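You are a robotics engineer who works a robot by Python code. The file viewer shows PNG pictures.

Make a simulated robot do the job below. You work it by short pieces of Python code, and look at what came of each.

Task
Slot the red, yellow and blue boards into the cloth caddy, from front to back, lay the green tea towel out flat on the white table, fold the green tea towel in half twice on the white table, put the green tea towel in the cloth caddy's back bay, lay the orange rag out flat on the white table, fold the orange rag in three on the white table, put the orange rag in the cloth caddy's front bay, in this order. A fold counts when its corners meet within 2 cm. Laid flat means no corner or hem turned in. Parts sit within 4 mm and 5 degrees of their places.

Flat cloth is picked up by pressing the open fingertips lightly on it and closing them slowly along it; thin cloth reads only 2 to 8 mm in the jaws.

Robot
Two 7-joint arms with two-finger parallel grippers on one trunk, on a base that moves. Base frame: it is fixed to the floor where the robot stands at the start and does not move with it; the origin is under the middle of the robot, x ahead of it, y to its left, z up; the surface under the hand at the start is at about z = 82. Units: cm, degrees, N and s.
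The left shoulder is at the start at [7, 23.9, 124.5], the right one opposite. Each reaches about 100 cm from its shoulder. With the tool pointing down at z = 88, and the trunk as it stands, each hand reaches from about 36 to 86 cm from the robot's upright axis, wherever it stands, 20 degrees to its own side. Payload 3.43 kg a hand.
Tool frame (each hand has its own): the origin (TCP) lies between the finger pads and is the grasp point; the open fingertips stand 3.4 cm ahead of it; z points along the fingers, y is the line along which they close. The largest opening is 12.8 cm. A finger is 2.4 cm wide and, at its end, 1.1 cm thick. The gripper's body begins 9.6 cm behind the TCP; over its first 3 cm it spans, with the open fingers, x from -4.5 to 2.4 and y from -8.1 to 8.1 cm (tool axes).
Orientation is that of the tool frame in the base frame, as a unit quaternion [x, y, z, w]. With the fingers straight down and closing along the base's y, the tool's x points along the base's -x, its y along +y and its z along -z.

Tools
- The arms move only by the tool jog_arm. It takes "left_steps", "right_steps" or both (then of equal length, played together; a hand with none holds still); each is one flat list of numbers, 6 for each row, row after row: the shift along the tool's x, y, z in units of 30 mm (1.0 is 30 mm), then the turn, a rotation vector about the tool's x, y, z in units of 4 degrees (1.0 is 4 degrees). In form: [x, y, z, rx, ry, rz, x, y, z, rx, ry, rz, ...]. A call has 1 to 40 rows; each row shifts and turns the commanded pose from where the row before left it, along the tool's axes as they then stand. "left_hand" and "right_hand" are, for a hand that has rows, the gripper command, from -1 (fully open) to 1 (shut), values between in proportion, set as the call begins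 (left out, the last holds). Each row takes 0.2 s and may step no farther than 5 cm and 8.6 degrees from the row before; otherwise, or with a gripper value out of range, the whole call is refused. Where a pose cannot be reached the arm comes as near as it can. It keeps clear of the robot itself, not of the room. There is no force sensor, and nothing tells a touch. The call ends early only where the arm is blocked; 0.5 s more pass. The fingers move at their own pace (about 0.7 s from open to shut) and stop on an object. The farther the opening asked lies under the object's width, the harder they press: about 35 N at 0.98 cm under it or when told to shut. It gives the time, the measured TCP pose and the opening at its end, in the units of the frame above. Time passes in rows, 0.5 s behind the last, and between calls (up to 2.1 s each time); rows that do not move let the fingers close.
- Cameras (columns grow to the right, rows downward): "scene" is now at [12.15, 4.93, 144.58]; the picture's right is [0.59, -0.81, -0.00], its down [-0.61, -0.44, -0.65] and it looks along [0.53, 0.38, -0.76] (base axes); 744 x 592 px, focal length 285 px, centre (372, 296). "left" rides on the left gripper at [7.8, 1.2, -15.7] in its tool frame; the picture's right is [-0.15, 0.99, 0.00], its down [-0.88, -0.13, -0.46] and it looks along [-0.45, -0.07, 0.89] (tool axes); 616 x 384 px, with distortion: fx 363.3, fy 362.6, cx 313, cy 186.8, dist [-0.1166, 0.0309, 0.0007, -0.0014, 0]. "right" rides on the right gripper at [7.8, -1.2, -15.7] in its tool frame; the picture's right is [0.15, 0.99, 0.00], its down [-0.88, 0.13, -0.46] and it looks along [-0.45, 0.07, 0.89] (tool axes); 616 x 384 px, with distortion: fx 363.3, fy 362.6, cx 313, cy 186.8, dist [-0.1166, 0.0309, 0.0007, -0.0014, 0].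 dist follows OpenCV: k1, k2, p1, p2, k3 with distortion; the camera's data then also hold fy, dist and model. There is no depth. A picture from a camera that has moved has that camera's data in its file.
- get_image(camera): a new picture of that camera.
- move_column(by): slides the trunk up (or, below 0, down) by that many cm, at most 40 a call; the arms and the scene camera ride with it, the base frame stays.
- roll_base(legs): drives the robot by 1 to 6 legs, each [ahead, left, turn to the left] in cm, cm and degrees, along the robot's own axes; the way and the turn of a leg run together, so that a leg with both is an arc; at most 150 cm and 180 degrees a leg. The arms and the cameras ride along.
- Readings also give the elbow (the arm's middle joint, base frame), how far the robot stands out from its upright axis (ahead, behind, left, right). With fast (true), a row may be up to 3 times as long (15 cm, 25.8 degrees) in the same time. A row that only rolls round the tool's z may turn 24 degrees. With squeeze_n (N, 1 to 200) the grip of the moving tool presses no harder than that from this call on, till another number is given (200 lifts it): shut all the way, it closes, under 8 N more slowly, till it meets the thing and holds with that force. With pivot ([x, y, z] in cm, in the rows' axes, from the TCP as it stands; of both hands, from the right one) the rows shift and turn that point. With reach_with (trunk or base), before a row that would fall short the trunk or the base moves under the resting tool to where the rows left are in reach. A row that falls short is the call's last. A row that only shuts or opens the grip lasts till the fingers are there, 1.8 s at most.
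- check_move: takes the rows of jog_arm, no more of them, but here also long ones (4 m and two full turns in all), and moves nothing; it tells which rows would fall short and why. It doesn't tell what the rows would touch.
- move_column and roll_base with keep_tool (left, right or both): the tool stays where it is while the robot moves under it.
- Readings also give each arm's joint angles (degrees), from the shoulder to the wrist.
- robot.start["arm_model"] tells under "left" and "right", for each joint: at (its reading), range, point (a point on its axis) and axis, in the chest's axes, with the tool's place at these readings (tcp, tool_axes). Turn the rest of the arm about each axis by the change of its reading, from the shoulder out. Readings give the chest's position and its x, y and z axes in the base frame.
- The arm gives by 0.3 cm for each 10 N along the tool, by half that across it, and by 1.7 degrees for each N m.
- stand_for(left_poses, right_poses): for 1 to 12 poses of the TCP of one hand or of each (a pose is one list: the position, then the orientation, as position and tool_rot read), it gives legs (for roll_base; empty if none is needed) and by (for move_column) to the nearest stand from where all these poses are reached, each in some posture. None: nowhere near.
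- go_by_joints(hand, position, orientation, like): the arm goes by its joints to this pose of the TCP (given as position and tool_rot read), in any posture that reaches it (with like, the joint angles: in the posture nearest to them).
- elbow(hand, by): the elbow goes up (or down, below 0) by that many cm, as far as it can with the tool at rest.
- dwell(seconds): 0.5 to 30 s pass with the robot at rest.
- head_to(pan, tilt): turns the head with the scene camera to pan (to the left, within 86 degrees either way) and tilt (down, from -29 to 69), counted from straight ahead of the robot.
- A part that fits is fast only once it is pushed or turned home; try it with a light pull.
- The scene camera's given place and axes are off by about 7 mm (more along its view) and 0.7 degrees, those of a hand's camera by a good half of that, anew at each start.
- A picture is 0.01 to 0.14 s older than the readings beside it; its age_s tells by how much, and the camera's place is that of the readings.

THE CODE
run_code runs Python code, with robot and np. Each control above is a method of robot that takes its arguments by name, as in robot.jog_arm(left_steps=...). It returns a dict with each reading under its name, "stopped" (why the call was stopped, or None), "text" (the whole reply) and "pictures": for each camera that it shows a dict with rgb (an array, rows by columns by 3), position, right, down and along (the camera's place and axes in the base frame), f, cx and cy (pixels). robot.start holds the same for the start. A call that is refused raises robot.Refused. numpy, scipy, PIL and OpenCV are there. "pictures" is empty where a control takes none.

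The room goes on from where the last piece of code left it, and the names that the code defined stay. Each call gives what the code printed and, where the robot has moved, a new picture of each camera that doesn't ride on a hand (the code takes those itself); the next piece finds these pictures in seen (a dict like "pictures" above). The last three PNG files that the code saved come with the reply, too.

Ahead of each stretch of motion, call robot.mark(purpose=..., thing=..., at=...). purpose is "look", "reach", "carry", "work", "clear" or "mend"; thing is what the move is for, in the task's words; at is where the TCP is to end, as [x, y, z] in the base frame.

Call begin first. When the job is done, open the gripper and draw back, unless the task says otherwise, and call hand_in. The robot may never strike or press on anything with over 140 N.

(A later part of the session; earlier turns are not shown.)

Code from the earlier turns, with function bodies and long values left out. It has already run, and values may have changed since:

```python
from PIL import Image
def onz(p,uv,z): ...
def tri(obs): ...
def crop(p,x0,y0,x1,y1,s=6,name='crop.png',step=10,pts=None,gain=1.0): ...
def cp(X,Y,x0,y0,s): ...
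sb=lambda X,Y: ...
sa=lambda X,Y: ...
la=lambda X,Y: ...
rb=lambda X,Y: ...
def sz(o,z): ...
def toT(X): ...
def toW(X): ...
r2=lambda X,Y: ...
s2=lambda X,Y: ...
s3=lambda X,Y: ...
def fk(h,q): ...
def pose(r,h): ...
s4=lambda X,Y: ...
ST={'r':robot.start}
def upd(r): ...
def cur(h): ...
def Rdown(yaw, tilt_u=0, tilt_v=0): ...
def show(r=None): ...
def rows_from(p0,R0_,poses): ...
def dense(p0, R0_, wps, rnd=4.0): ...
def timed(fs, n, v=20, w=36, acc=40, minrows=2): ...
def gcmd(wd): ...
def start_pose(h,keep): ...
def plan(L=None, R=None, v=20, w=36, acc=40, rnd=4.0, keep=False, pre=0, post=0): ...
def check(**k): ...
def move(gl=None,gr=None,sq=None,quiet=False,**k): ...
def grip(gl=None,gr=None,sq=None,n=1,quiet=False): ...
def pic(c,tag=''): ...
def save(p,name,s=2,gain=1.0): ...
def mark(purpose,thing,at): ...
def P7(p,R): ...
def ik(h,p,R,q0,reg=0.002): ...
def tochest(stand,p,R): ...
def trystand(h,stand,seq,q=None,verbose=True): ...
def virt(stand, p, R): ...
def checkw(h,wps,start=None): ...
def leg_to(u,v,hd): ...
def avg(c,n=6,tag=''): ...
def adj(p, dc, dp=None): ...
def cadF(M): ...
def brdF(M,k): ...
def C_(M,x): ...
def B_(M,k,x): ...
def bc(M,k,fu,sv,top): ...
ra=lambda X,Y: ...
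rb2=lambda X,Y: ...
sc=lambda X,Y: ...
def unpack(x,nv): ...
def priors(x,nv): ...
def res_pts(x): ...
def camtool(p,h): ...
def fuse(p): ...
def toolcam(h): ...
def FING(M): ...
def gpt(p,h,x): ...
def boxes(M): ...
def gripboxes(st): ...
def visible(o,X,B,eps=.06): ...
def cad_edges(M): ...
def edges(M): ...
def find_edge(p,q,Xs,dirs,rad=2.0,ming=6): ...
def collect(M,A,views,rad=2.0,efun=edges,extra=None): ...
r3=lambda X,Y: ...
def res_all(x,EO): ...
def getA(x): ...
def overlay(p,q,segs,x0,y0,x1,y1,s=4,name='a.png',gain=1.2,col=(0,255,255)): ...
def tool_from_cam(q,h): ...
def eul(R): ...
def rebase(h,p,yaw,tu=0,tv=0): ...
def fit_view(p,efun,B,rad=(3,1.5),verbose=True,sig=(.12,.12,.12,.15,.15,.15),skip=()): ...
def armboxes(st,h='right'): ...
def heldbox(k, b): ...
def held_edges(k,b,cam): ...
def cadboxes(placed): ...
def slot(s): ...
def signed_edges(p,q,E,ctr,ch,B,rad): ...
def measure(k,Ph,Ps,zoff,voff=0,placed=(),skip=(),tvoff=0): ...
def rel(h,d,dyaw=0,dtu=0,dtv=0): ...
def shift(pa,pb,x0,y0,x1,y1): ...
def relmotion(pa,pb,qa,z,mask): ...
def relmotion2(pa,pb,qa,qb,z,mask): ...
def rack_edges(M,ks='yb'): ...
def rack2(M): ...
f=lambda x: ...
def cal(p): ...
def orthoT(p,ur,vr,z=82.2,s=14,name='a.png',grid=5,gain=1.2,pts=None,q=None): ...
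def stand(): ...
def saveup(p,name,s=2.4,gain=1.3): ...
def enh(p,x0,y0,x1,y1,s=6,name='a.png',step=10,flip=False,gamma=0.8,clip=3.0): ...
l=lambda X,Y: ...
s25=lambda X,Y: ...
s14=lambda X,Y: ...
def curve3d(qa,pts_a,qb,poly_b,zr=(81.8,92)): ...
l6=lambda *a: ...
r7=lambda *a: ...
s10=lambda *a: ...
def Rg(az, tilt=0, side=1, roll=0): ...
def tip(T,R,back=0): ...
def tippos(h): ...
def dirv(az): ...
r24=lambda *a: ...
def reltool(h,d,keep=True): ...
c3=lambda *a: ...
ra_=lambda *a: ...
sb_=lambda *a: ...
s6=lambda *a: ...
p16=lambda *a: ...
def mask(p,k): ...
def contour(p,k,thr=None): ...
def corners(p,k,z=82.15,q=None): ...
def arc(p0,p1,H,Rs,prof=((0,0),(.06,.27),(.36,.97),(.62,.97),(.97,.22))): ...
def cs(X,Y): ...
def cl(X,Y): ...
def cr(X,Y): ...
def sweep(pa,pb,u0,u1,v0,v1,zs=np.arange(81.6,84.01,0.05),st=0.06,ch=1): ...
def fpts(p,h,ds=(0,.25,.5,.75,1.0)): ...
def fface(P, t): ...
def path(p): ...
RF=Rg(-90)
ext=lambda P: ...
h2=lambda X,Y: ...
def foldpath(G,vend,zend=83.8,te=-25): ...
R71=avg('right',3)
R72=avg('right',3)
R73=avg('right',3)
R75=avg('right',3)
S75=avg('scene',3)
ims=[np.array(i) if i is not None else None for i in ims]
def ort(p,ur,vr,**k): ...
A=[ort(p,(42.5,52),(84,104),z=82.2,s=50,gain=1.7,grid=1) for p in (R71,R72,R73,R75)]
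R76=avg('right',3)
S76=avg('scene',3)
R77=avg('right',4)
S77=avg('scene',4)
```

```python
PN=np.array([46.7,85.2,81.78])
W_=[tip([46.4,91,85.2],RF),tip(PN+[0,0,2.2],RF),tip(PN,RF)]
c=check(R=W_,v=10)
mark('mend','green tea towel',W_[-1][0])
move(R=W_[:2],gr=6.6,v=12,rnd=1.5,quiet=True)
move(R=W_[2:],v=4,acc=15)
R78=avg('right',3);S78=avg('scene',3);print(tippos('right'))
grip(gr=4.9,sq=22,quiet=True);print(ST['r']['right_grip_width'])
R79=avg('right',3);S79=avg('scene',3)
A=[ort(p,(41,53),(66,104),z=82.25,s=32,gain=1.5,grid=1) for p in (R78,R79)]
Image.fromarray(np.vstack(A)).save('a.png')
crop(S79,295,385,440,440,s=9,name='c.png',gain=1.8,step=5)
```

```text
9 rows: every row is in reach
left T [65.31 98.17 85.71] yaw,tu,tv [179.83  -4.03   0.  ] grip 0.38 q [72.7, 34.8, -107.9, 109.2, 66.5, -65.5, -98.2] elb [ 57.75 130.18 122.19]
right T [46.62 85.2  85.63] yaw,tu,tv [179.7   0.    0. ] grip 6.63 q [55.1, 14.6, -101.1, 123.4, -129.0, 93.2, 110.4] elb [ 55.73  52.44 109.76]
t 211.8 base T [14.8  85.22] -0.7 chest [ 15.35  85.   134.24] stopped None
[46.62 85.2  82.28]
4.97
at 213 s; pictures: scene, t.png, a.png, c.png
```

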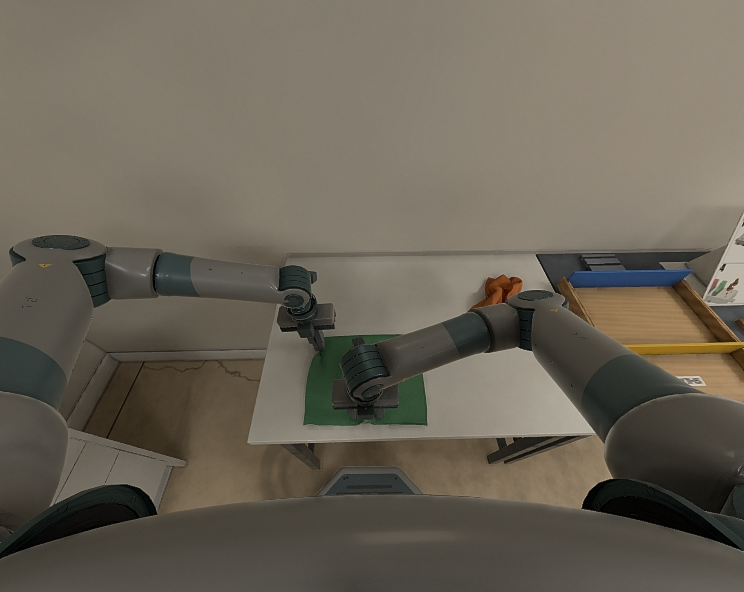

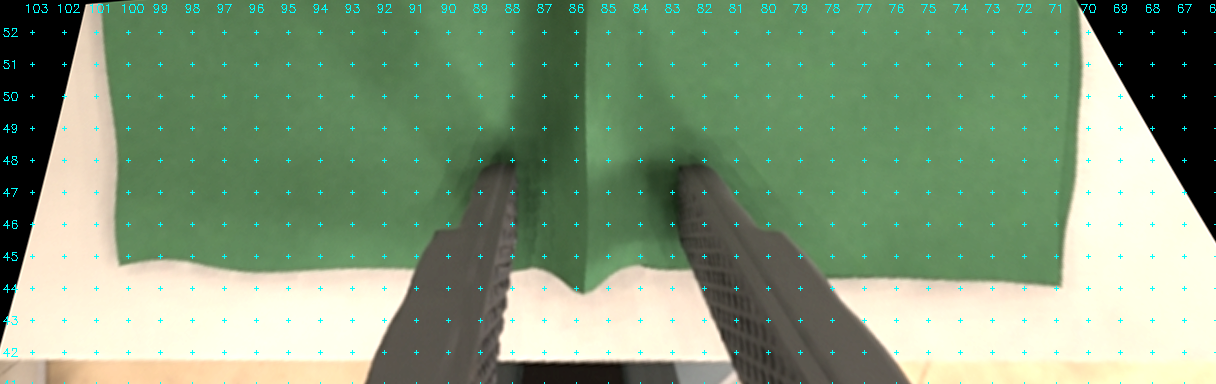

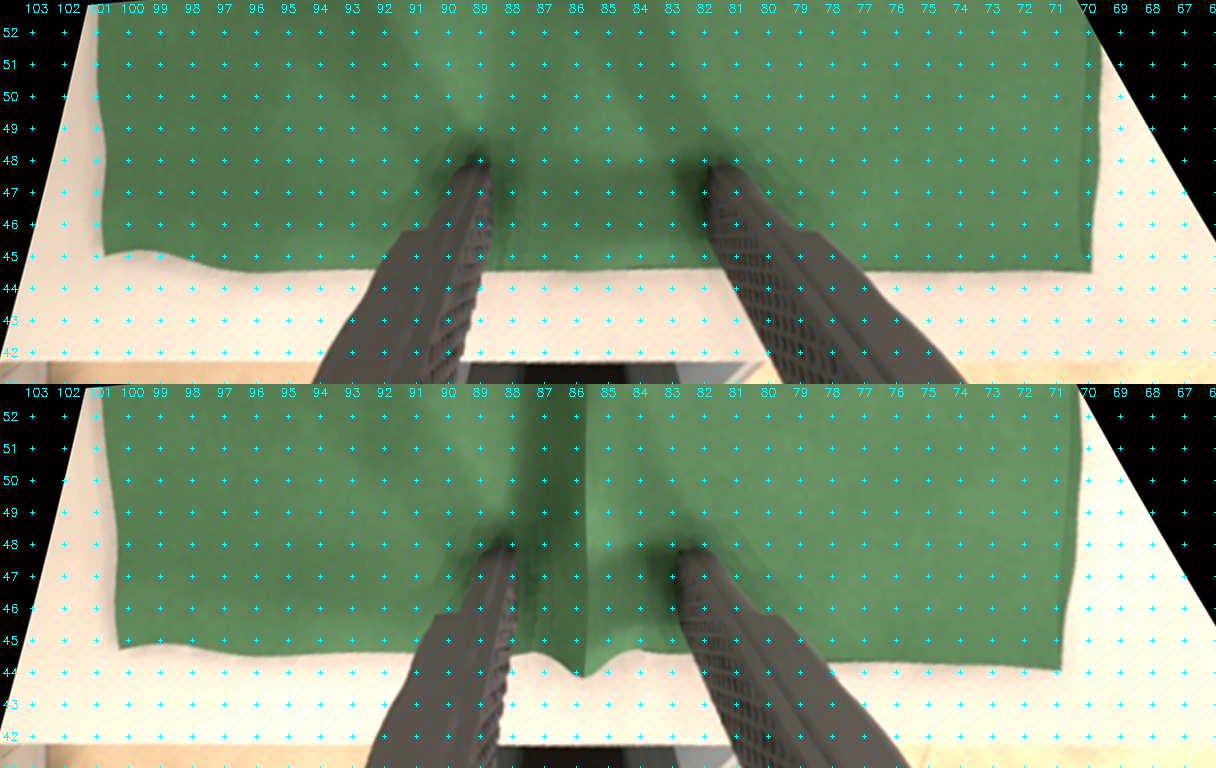

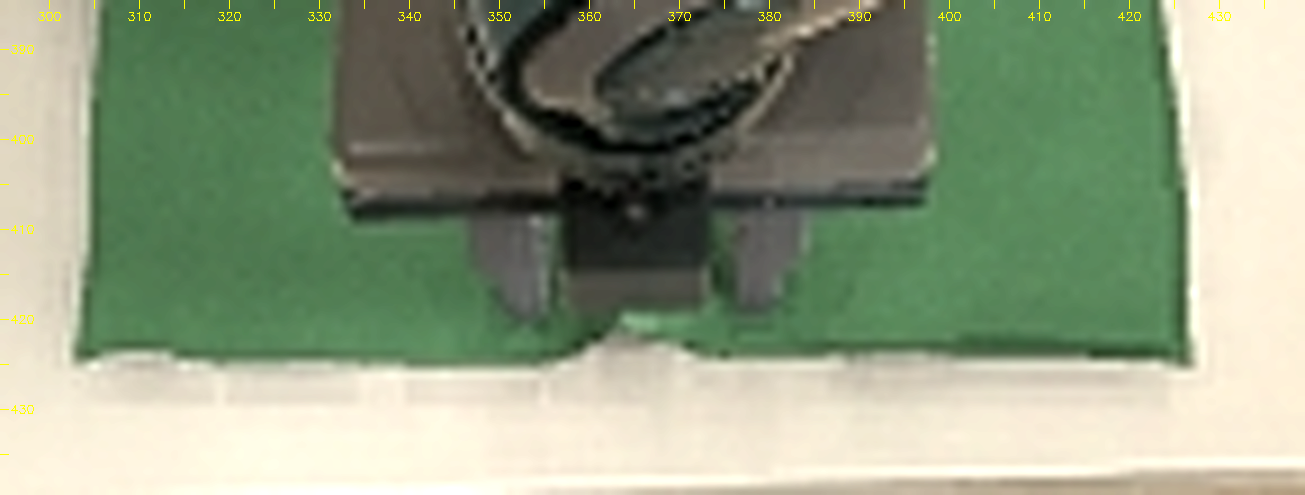

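```python
mark('work','green tea towel',tip(PN,RF)[0])
for g in (3.2,1.6):
    grip(gr=g,sq=25,quiet=True);print(ST['r']['right_grip_width'],ST['r']['t'])
grip(gr=0,sq=200)
R80=avg('right',3);S80=avg('scene',3)
orthoT(R80,(41,55),(66,104),z=82.25,s=32,gain=1.5,grid=1,name='a.png')
crop(S80,295,320,440,440,s=8,name='c.png',gain=1.8,step=5)
```

```text
3.11 213.6
1.73 214.4
left T [65.31 98.17 85.71] yaw,tu,tv [179.83  -4.14   0.01] grip 0.38 q [72.7, 34.8, -107.9, 109.2, 66.6, -65.5, -98.2] elb [ 57.75 130.18 122.19]
right T [46.78 85.4  85.68] yaw,tu,tv [179.7    0.57  -0.05] grip 0.28 q [55.0, 14.6, -101.0, 123.6, -129.3, 92.9, 110.2] elb [ 55.93  52.66 109.62]
t 215.6 base T [14.79 85.24] -0.7 chest [ 15.28  85.1  134.15] stopped None
at 216 s; pictures: scene, a.png, c.png
```

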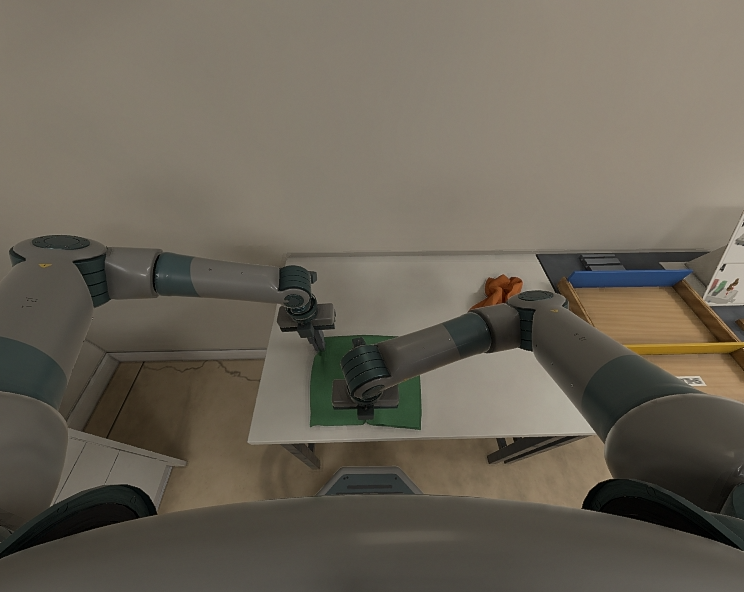

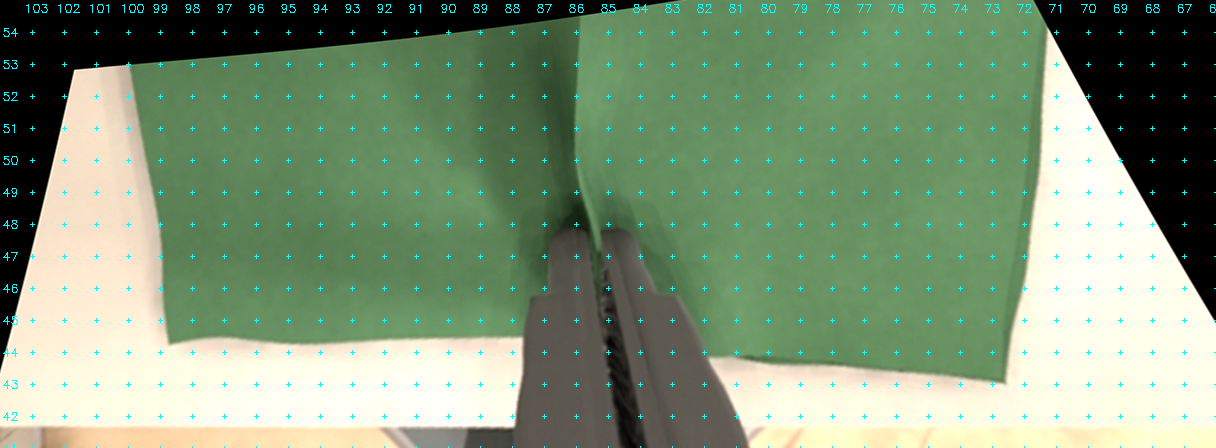

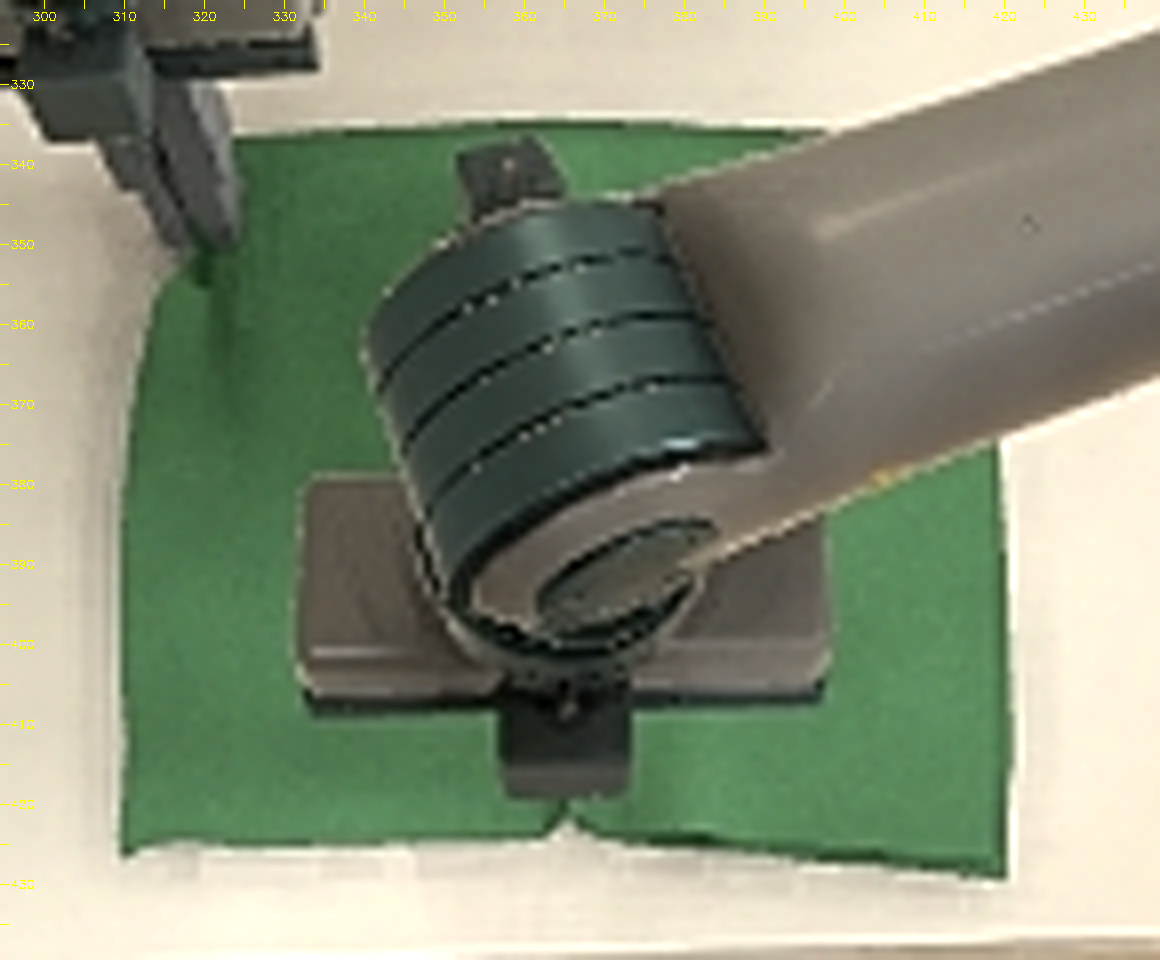

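```python
mark('mend','green tea towel',[65.4,85.5,88.5])
move(L=[rel('left',[0,0.6,1.0])],v=5,keep=True,quiet=True)
W_=[tip([65.4,98.6,85.2],Rg(-90,3)),tip([65.5,92,87],RF),tip([65.6,85.6,86],RF)]
move(L=W_,gl=6.6,v=14,rnd=2,pre=1)
L81=avg('left',4);R81=avg('right',3);S81=avg('scene',3)
orthoT(L81,(55,72),(66,104),z=82.3,s=32,gain=1.5,grid=1,name='a.png')
orthoT(R81,(41,55),(66,104),z=82.25,s=32,gain=1.5,grid=1,name='b.png')
save(L81,'c.png',2,1.3)
```

```text
left T [65.29 85.4  89.24] yaw,tu,tv [-179.83   -0.02   -0.23] grip 6.6 q [75.9, 17.1, -105.3, 103.7, 71.2, -74.9, -87.7] elb [ 62.79 117.56 123.26]
right T [46.78 85.39 85.68] yaw,tu,tv [179.82   0.68  -0.06] grip 0.28 q [55.1, 14.6, -100.8, 123.9, -129.2, 93.1, 110.4] elb [ 55.65  52.73 109.43]
t 220.0 base T [14.79 85.24] -0.7 chest [ 15.39  85.04 134.04] stopped None
at 220 s; pictures: scene, a.png, b.png, c.png
```

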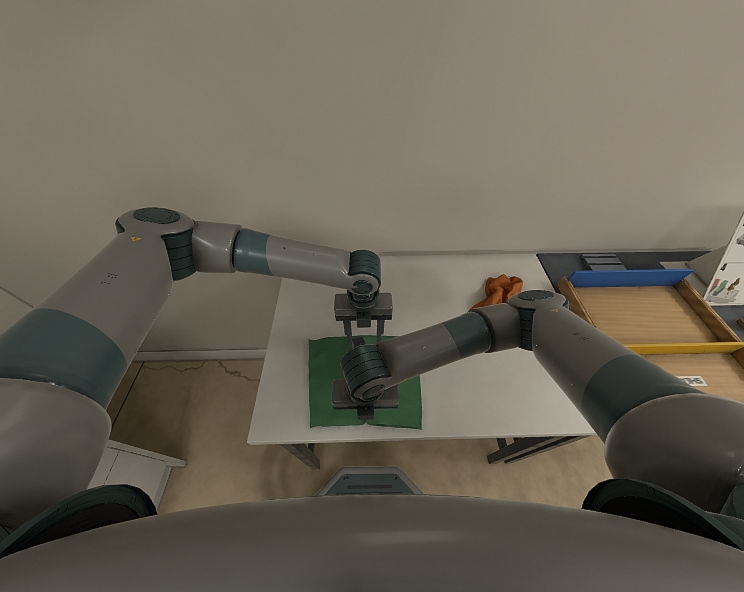

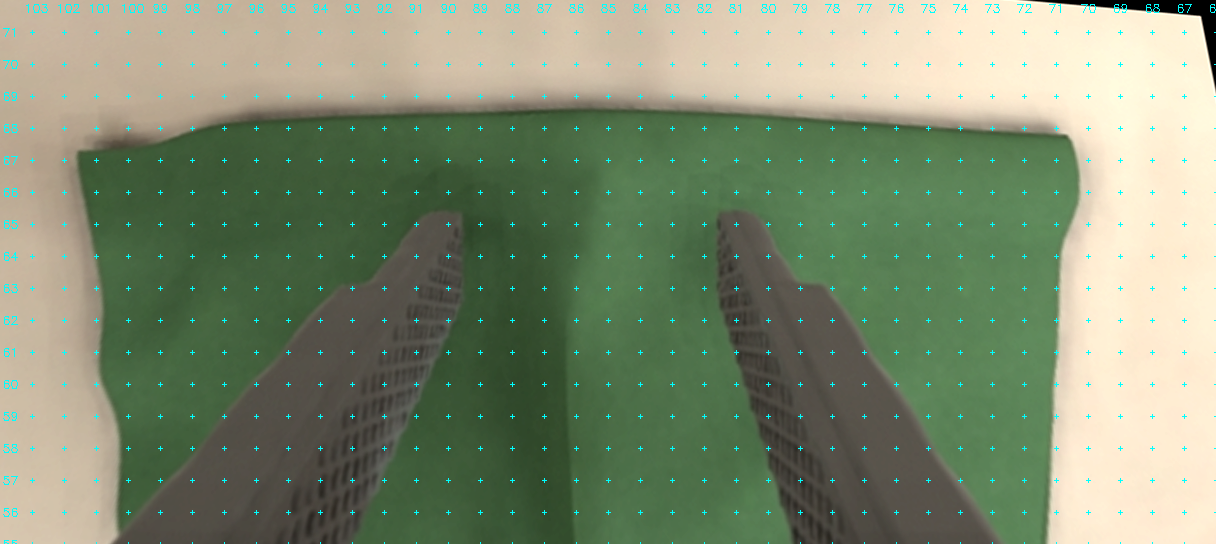

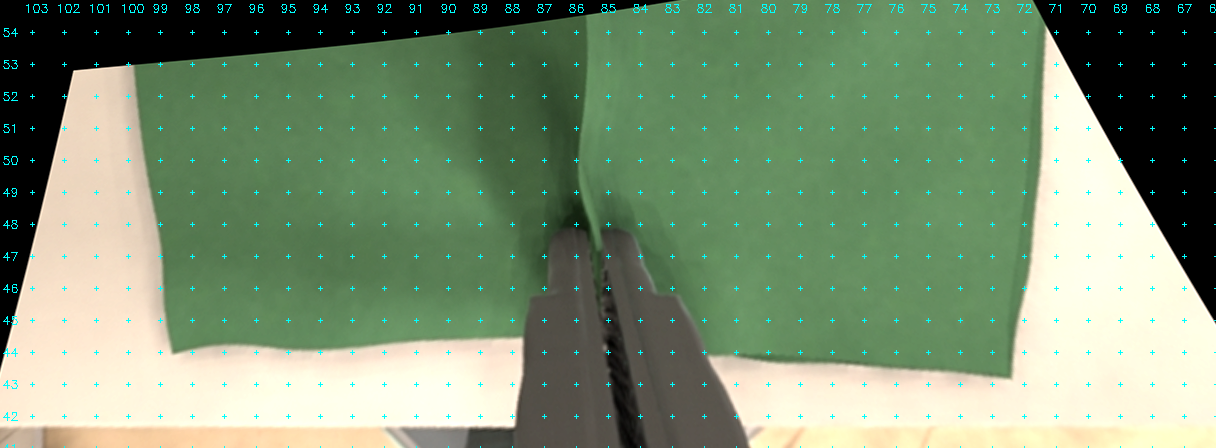

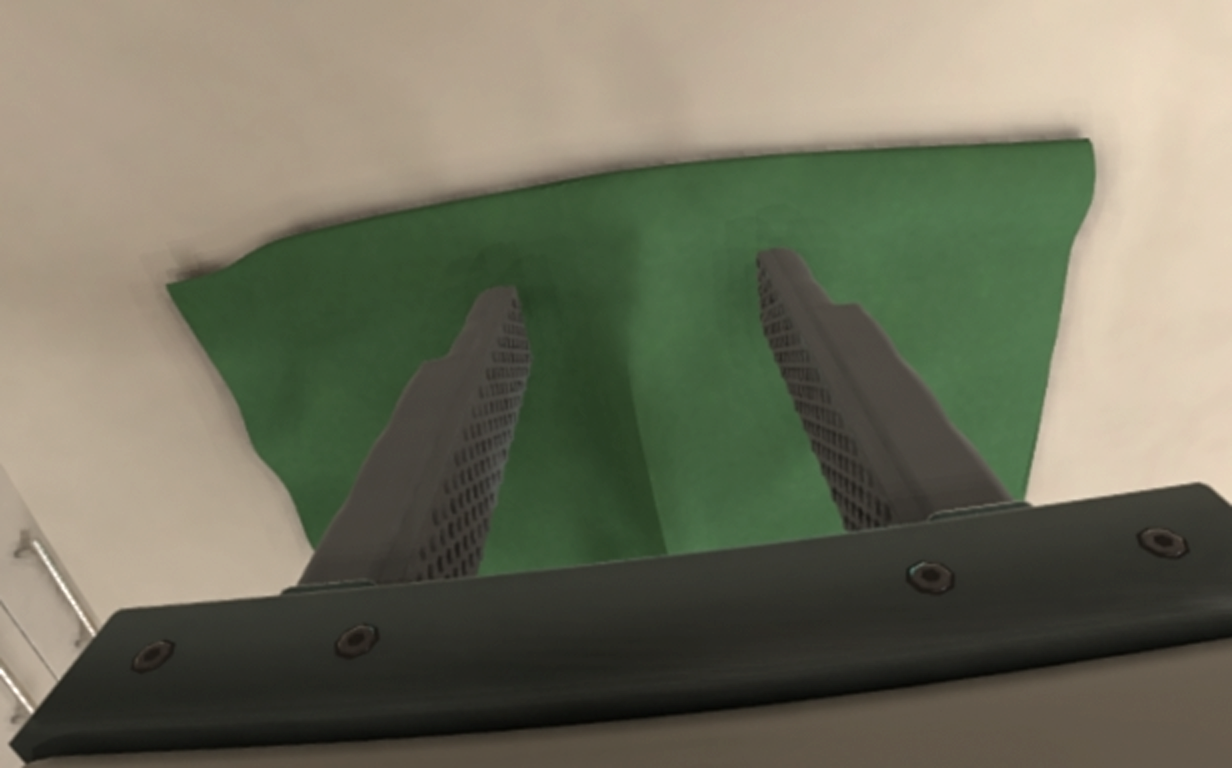

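```python
PF=np.array([65.1,85.85,81.72])
mark('reach','green tea towel',tip(PF,RF)[0])
move(L=[tip(PF+[0,0,1.5],RF),tip(PF,RF)],v=6,acc=20,rnd=.6,quiet=True);print(tippos('left'))
mark('work','green tea towel',tip(PF,RF)[0])
for g in (4.6,2.4):
    grip(gl=g,sq=25,quiet=True);print(ST['r']['left_grip_width'],ST['r']['t'])
grip(gl=0,sq=200)
L82=avg('left',4);R82=avg('right',3);S82=avg('scene',3)
orthoT(L82,(55,72),(66,104),z=82.3,s=32,gain=1.5,grid=1,name='a.png')
orthoT(R82,(41,55),(66,104),z=82.25,s=32,gain=1.5,grid=1,name='b.png')
crop(S82,295,320,440,440,s=8,name='c.png',gain=1.8,step=5)
```

```text
[65.33 85.93 82.22]
4.69 222.6
2.53 223.8
left T [65.42 85.81 85.63] yaw,tu,tv [-179.94   -0.1     0.12] grip 0.36 q [72.8, 16.8, -107.4, 100.3, 68.6, -71.8, -89.4] elb [ 62.32 117.56 120.77]
right T [46.77 85.38 85.69] yaw,tu,tv [179.82   0.79  -0.18] grip 0.28 q [54.9, 14.7, -101.0, 123.5, -129.5, 92.8, 110.2] elb [ 55.65  53.02 109.52]
t 229.0 base T [14.79 85.24] -0.7 chest [ 15.28  85.07 134.31] stopped None
at 229 s; pictures: scene, a.png, b.png, c.png
```

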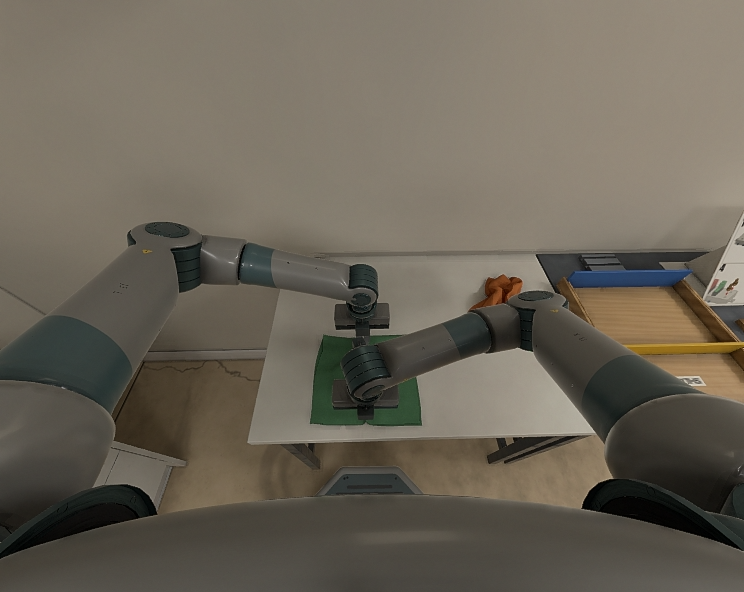

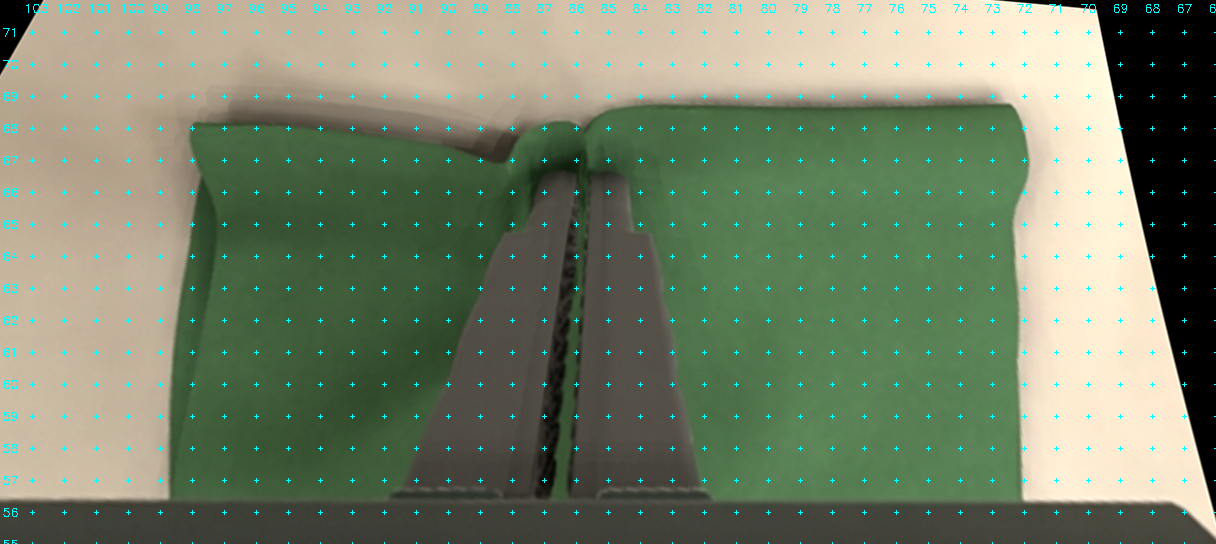

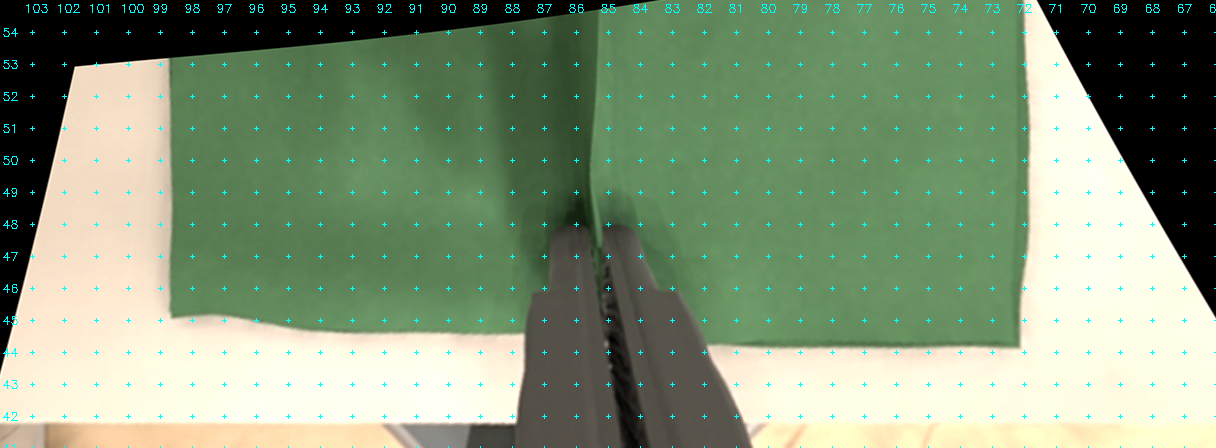

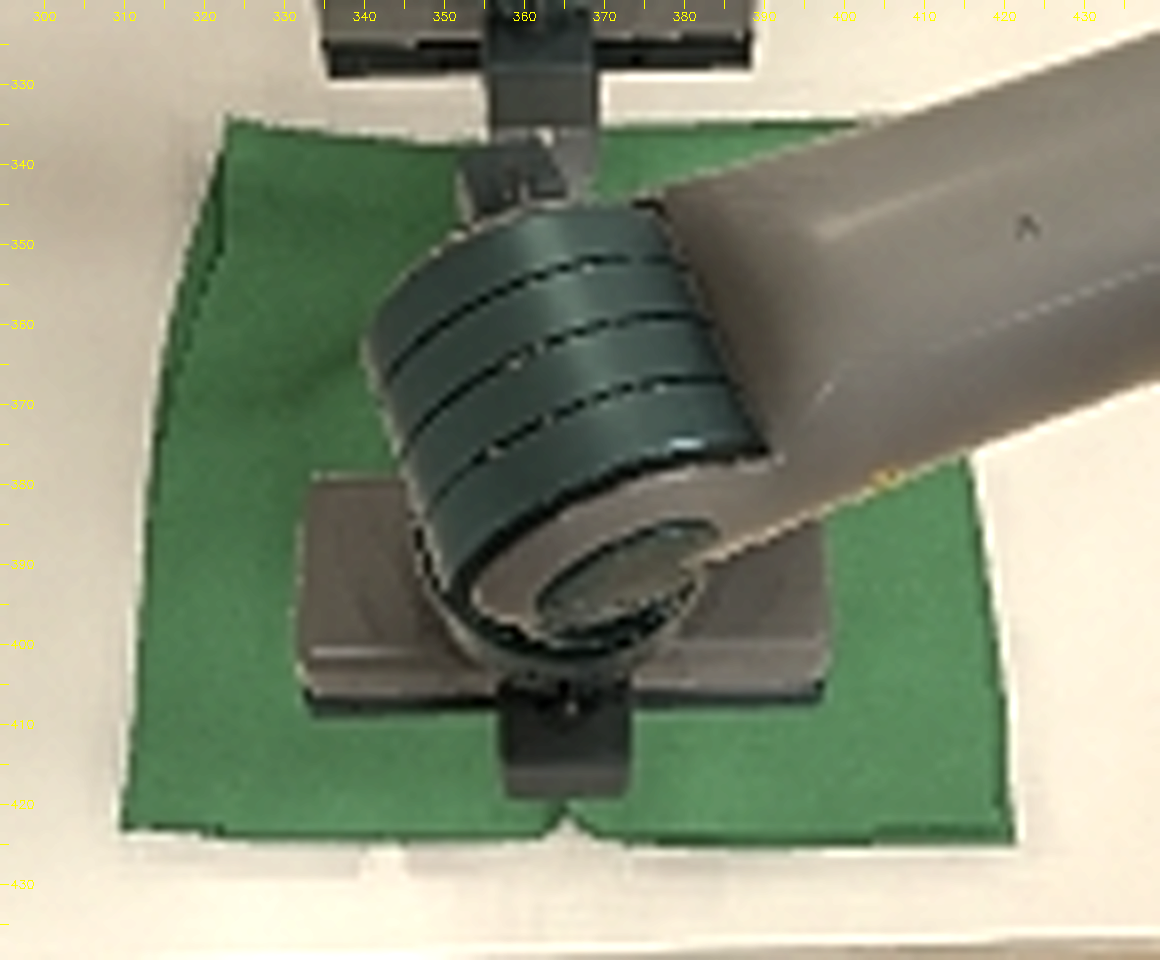

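```python
a=tippos('left');b=tippos('right')
WL=[tip([a[0]+.1,85.8,85],RF),tip([a[0]+.3,85.8,97.2],RF)];WR=[tip([b[0],85.5,85],RF),tip([b[0],85.8,97.2],RF)]
def lay(u): return [tip([u,83,96],Rg(-90,-5)),tip([u,76,88],Rg(-90,-25)),tip([u,72.0,84.0],Rg(-90,-35))]
c=check(L=WL+lay(a[0]+.3),R=WR+lay(b[0]),v=12,keep=True)
mark('work','green tea towel',WR[-1][0])
move(L=WL,R=WR,v=10,acc=20,keep=True)
L83=avg('left',3);R83=avg('right',3);S83=avg('scene',3)
save(L83,'a.png',2,1.3);save(R83,'b.png',2,1.3)
crop(S83,295,290,440,440,s=7,name='c.png',gain=1.8,step=5)
```

```text
17 rows: left hand would fall short: row 17 (row 17: joint 2 at its end (1 is at the shoulder); short by 0.7 cm and 1.0 degrees; the last pose is in reach with the trunk moved by -10.0 cm; with reach_with the robot looks for a place from which the rows are in reach)
left T [ 65.98  85.94 100.69] yaw,tu,tv [-179.94    0.11   -0.01] grip 0.35 q [85.5, 19.2, -99.9, 110.0, 81.9, -80.9, -86.9] elb [ 64.18 119.05 130.48]
right T [ 47.04  85.85 100.48] yaw,tu,tv [179.82   0.24   0.09] grip 0.27 q [72.6, 10.2, -94.2, 134.8, -107.7, 96.8, 123.3] elb [ 62.21  55.94 121.26]
t 231.6 base T [14.79 85.24] -0.7 chest [ 15.56  85.13 134.02] stopped None
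at 232 s; pictures: scene, a.png, b.png, c.png
```

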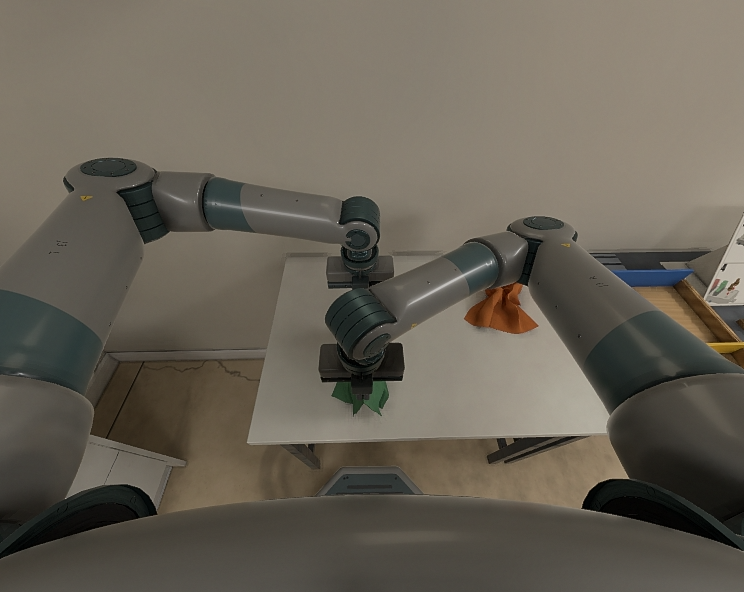

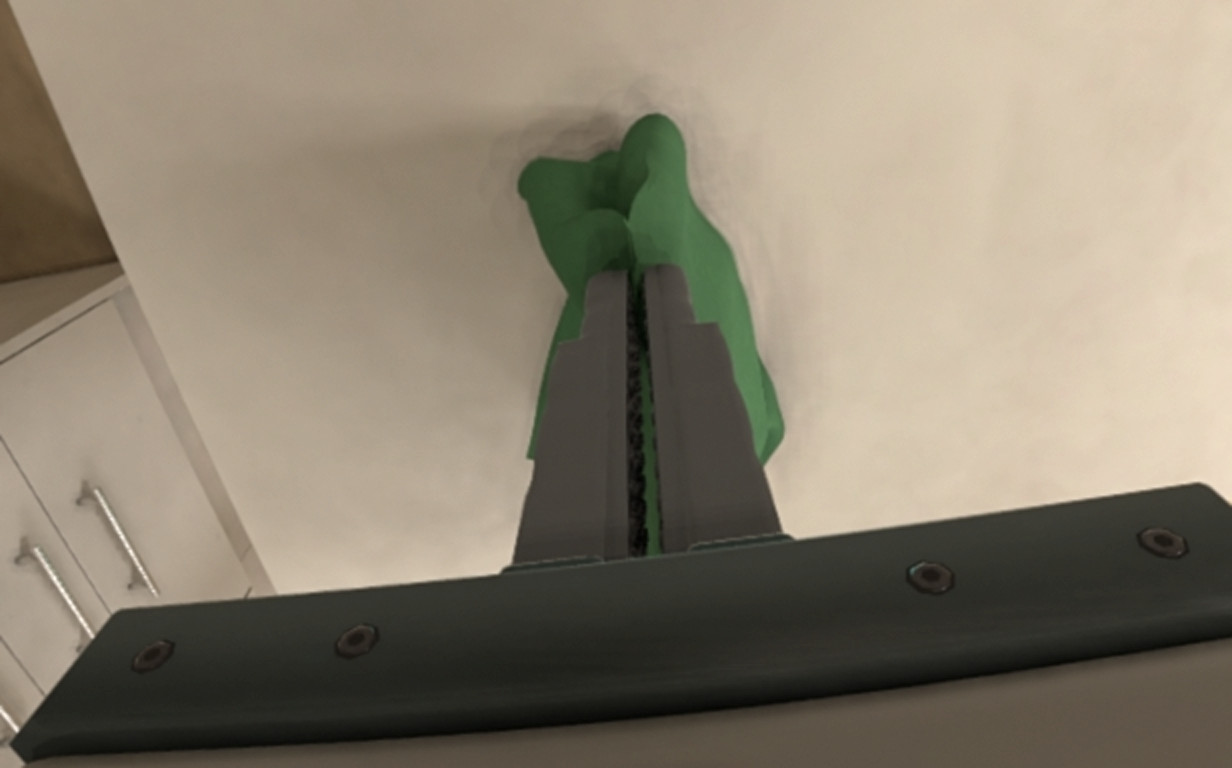

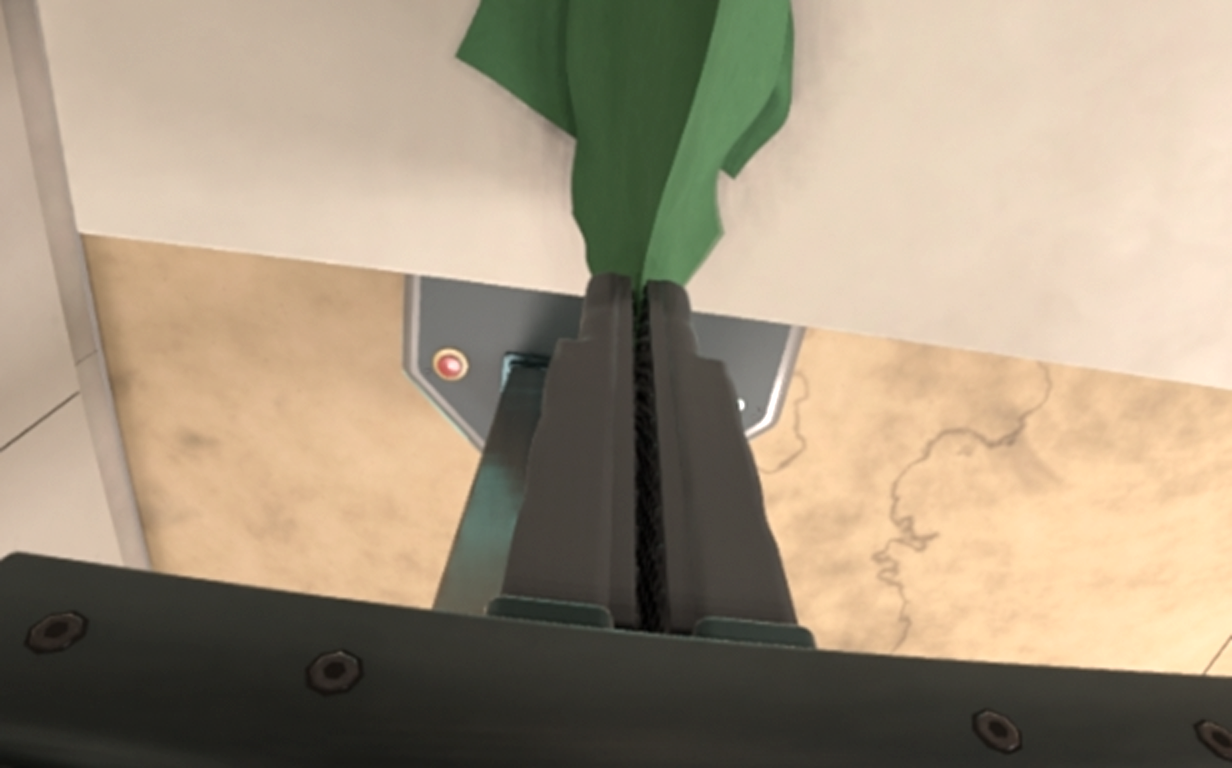

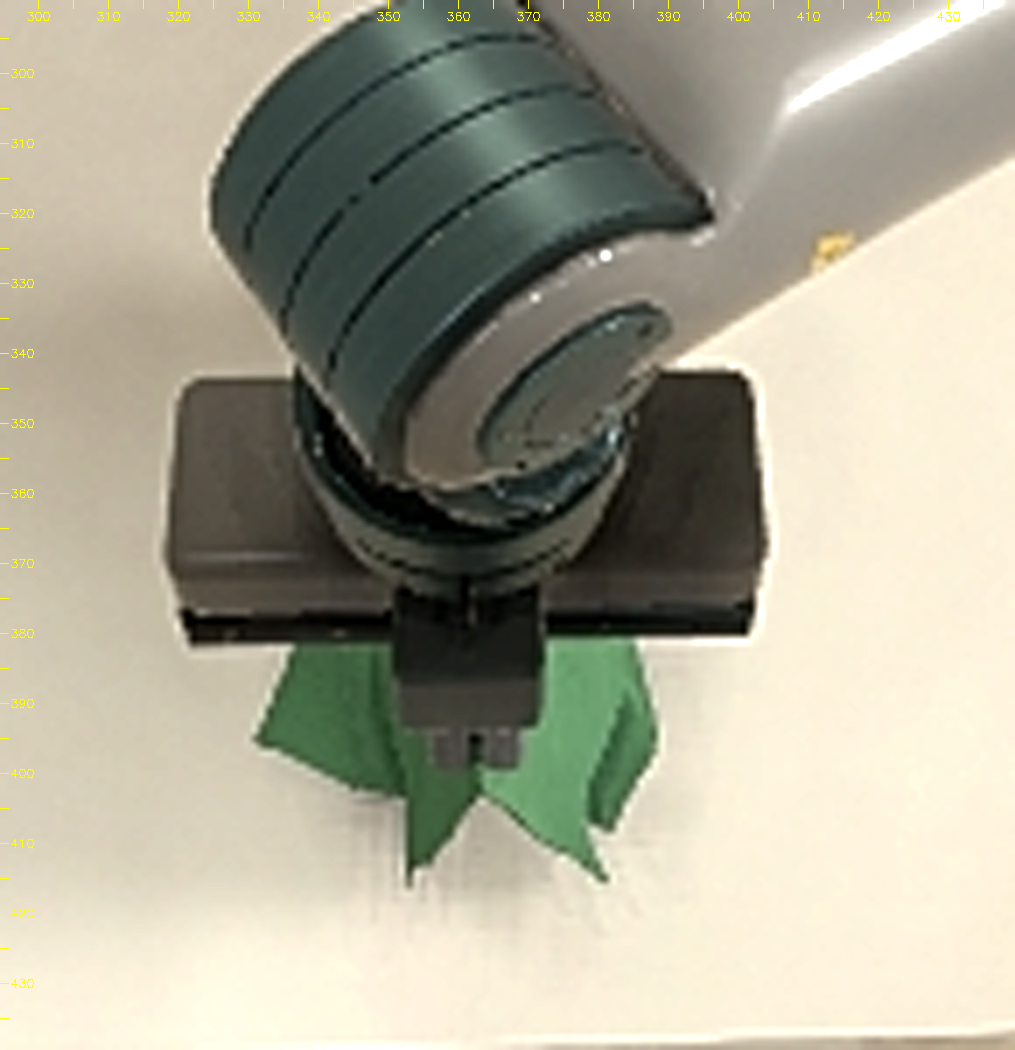

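```python
hd=9.45
def pair(c,th,z,t=0):
    d=np.array([np.cos(np.radians(th)),np.sin(np.radians(th)),0])*hd; c=np.array([c[0],c[1],z]); R_=Rg(-90+th,t)
    return tip(c+d,R_),tip(c-d,R_)
P_=[pair((56.3,85.6),22,99.5),pair((55,85.3),45,101.3),pair((53,85.1),68,102.2),pair((51.2,85),90,102.2),
    pair((55.5,85),90,97.5,-8),pair((64,85),90,88.5,-24),pair((69.3,85),90,83.9,-35)]
WL=[p[0] for p in P_];WR=[p[1] for p in P_]
c=check(L=WL,R=WR,v=13,w=36,rnd=2.5)
if 'short' not in c['text']:
    mark('work','green tea towel',WR[-1][0])
    move(L=WL,R=WR,v=13,w=36,rnd=2.5)
    L84=avg('left',3);R84=avg('right',3);S84=avg('scene',4)
    save(L84,'a.png',2,1.3);save(R84,'b.png',2,1.3)
    orthoT(S84,(42,78),(62,108),z=82.4,s=24,name='c.png',gain=1.5)
```

```text
25 rows: every row is in reach
left T [71.26 94.37 86.69] yaw,tu,tv [-90.15   0.06  35.18] grip 0.31 q [68.7, 15.4, -96.2, 60.9, 103.1, -93.8, -44.1] elb [ 61.97 115.98 118.55]
right T [71.11 75.35 86.8 ] yaw,tu,tv [-90.11   0.19  34.86] grip 0.25 q [69.5, 13.2, -97.6, 59.7, -76.3, 93.5, -44.7] elb [ 60.77  53.51 119.19]
t 238.6 base T [14.79 85.24] -0.7 chest [ 15.57  85.05 134.15] stopped None
at 239 s; pictures: scene, a.png, b.png, c.png
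```

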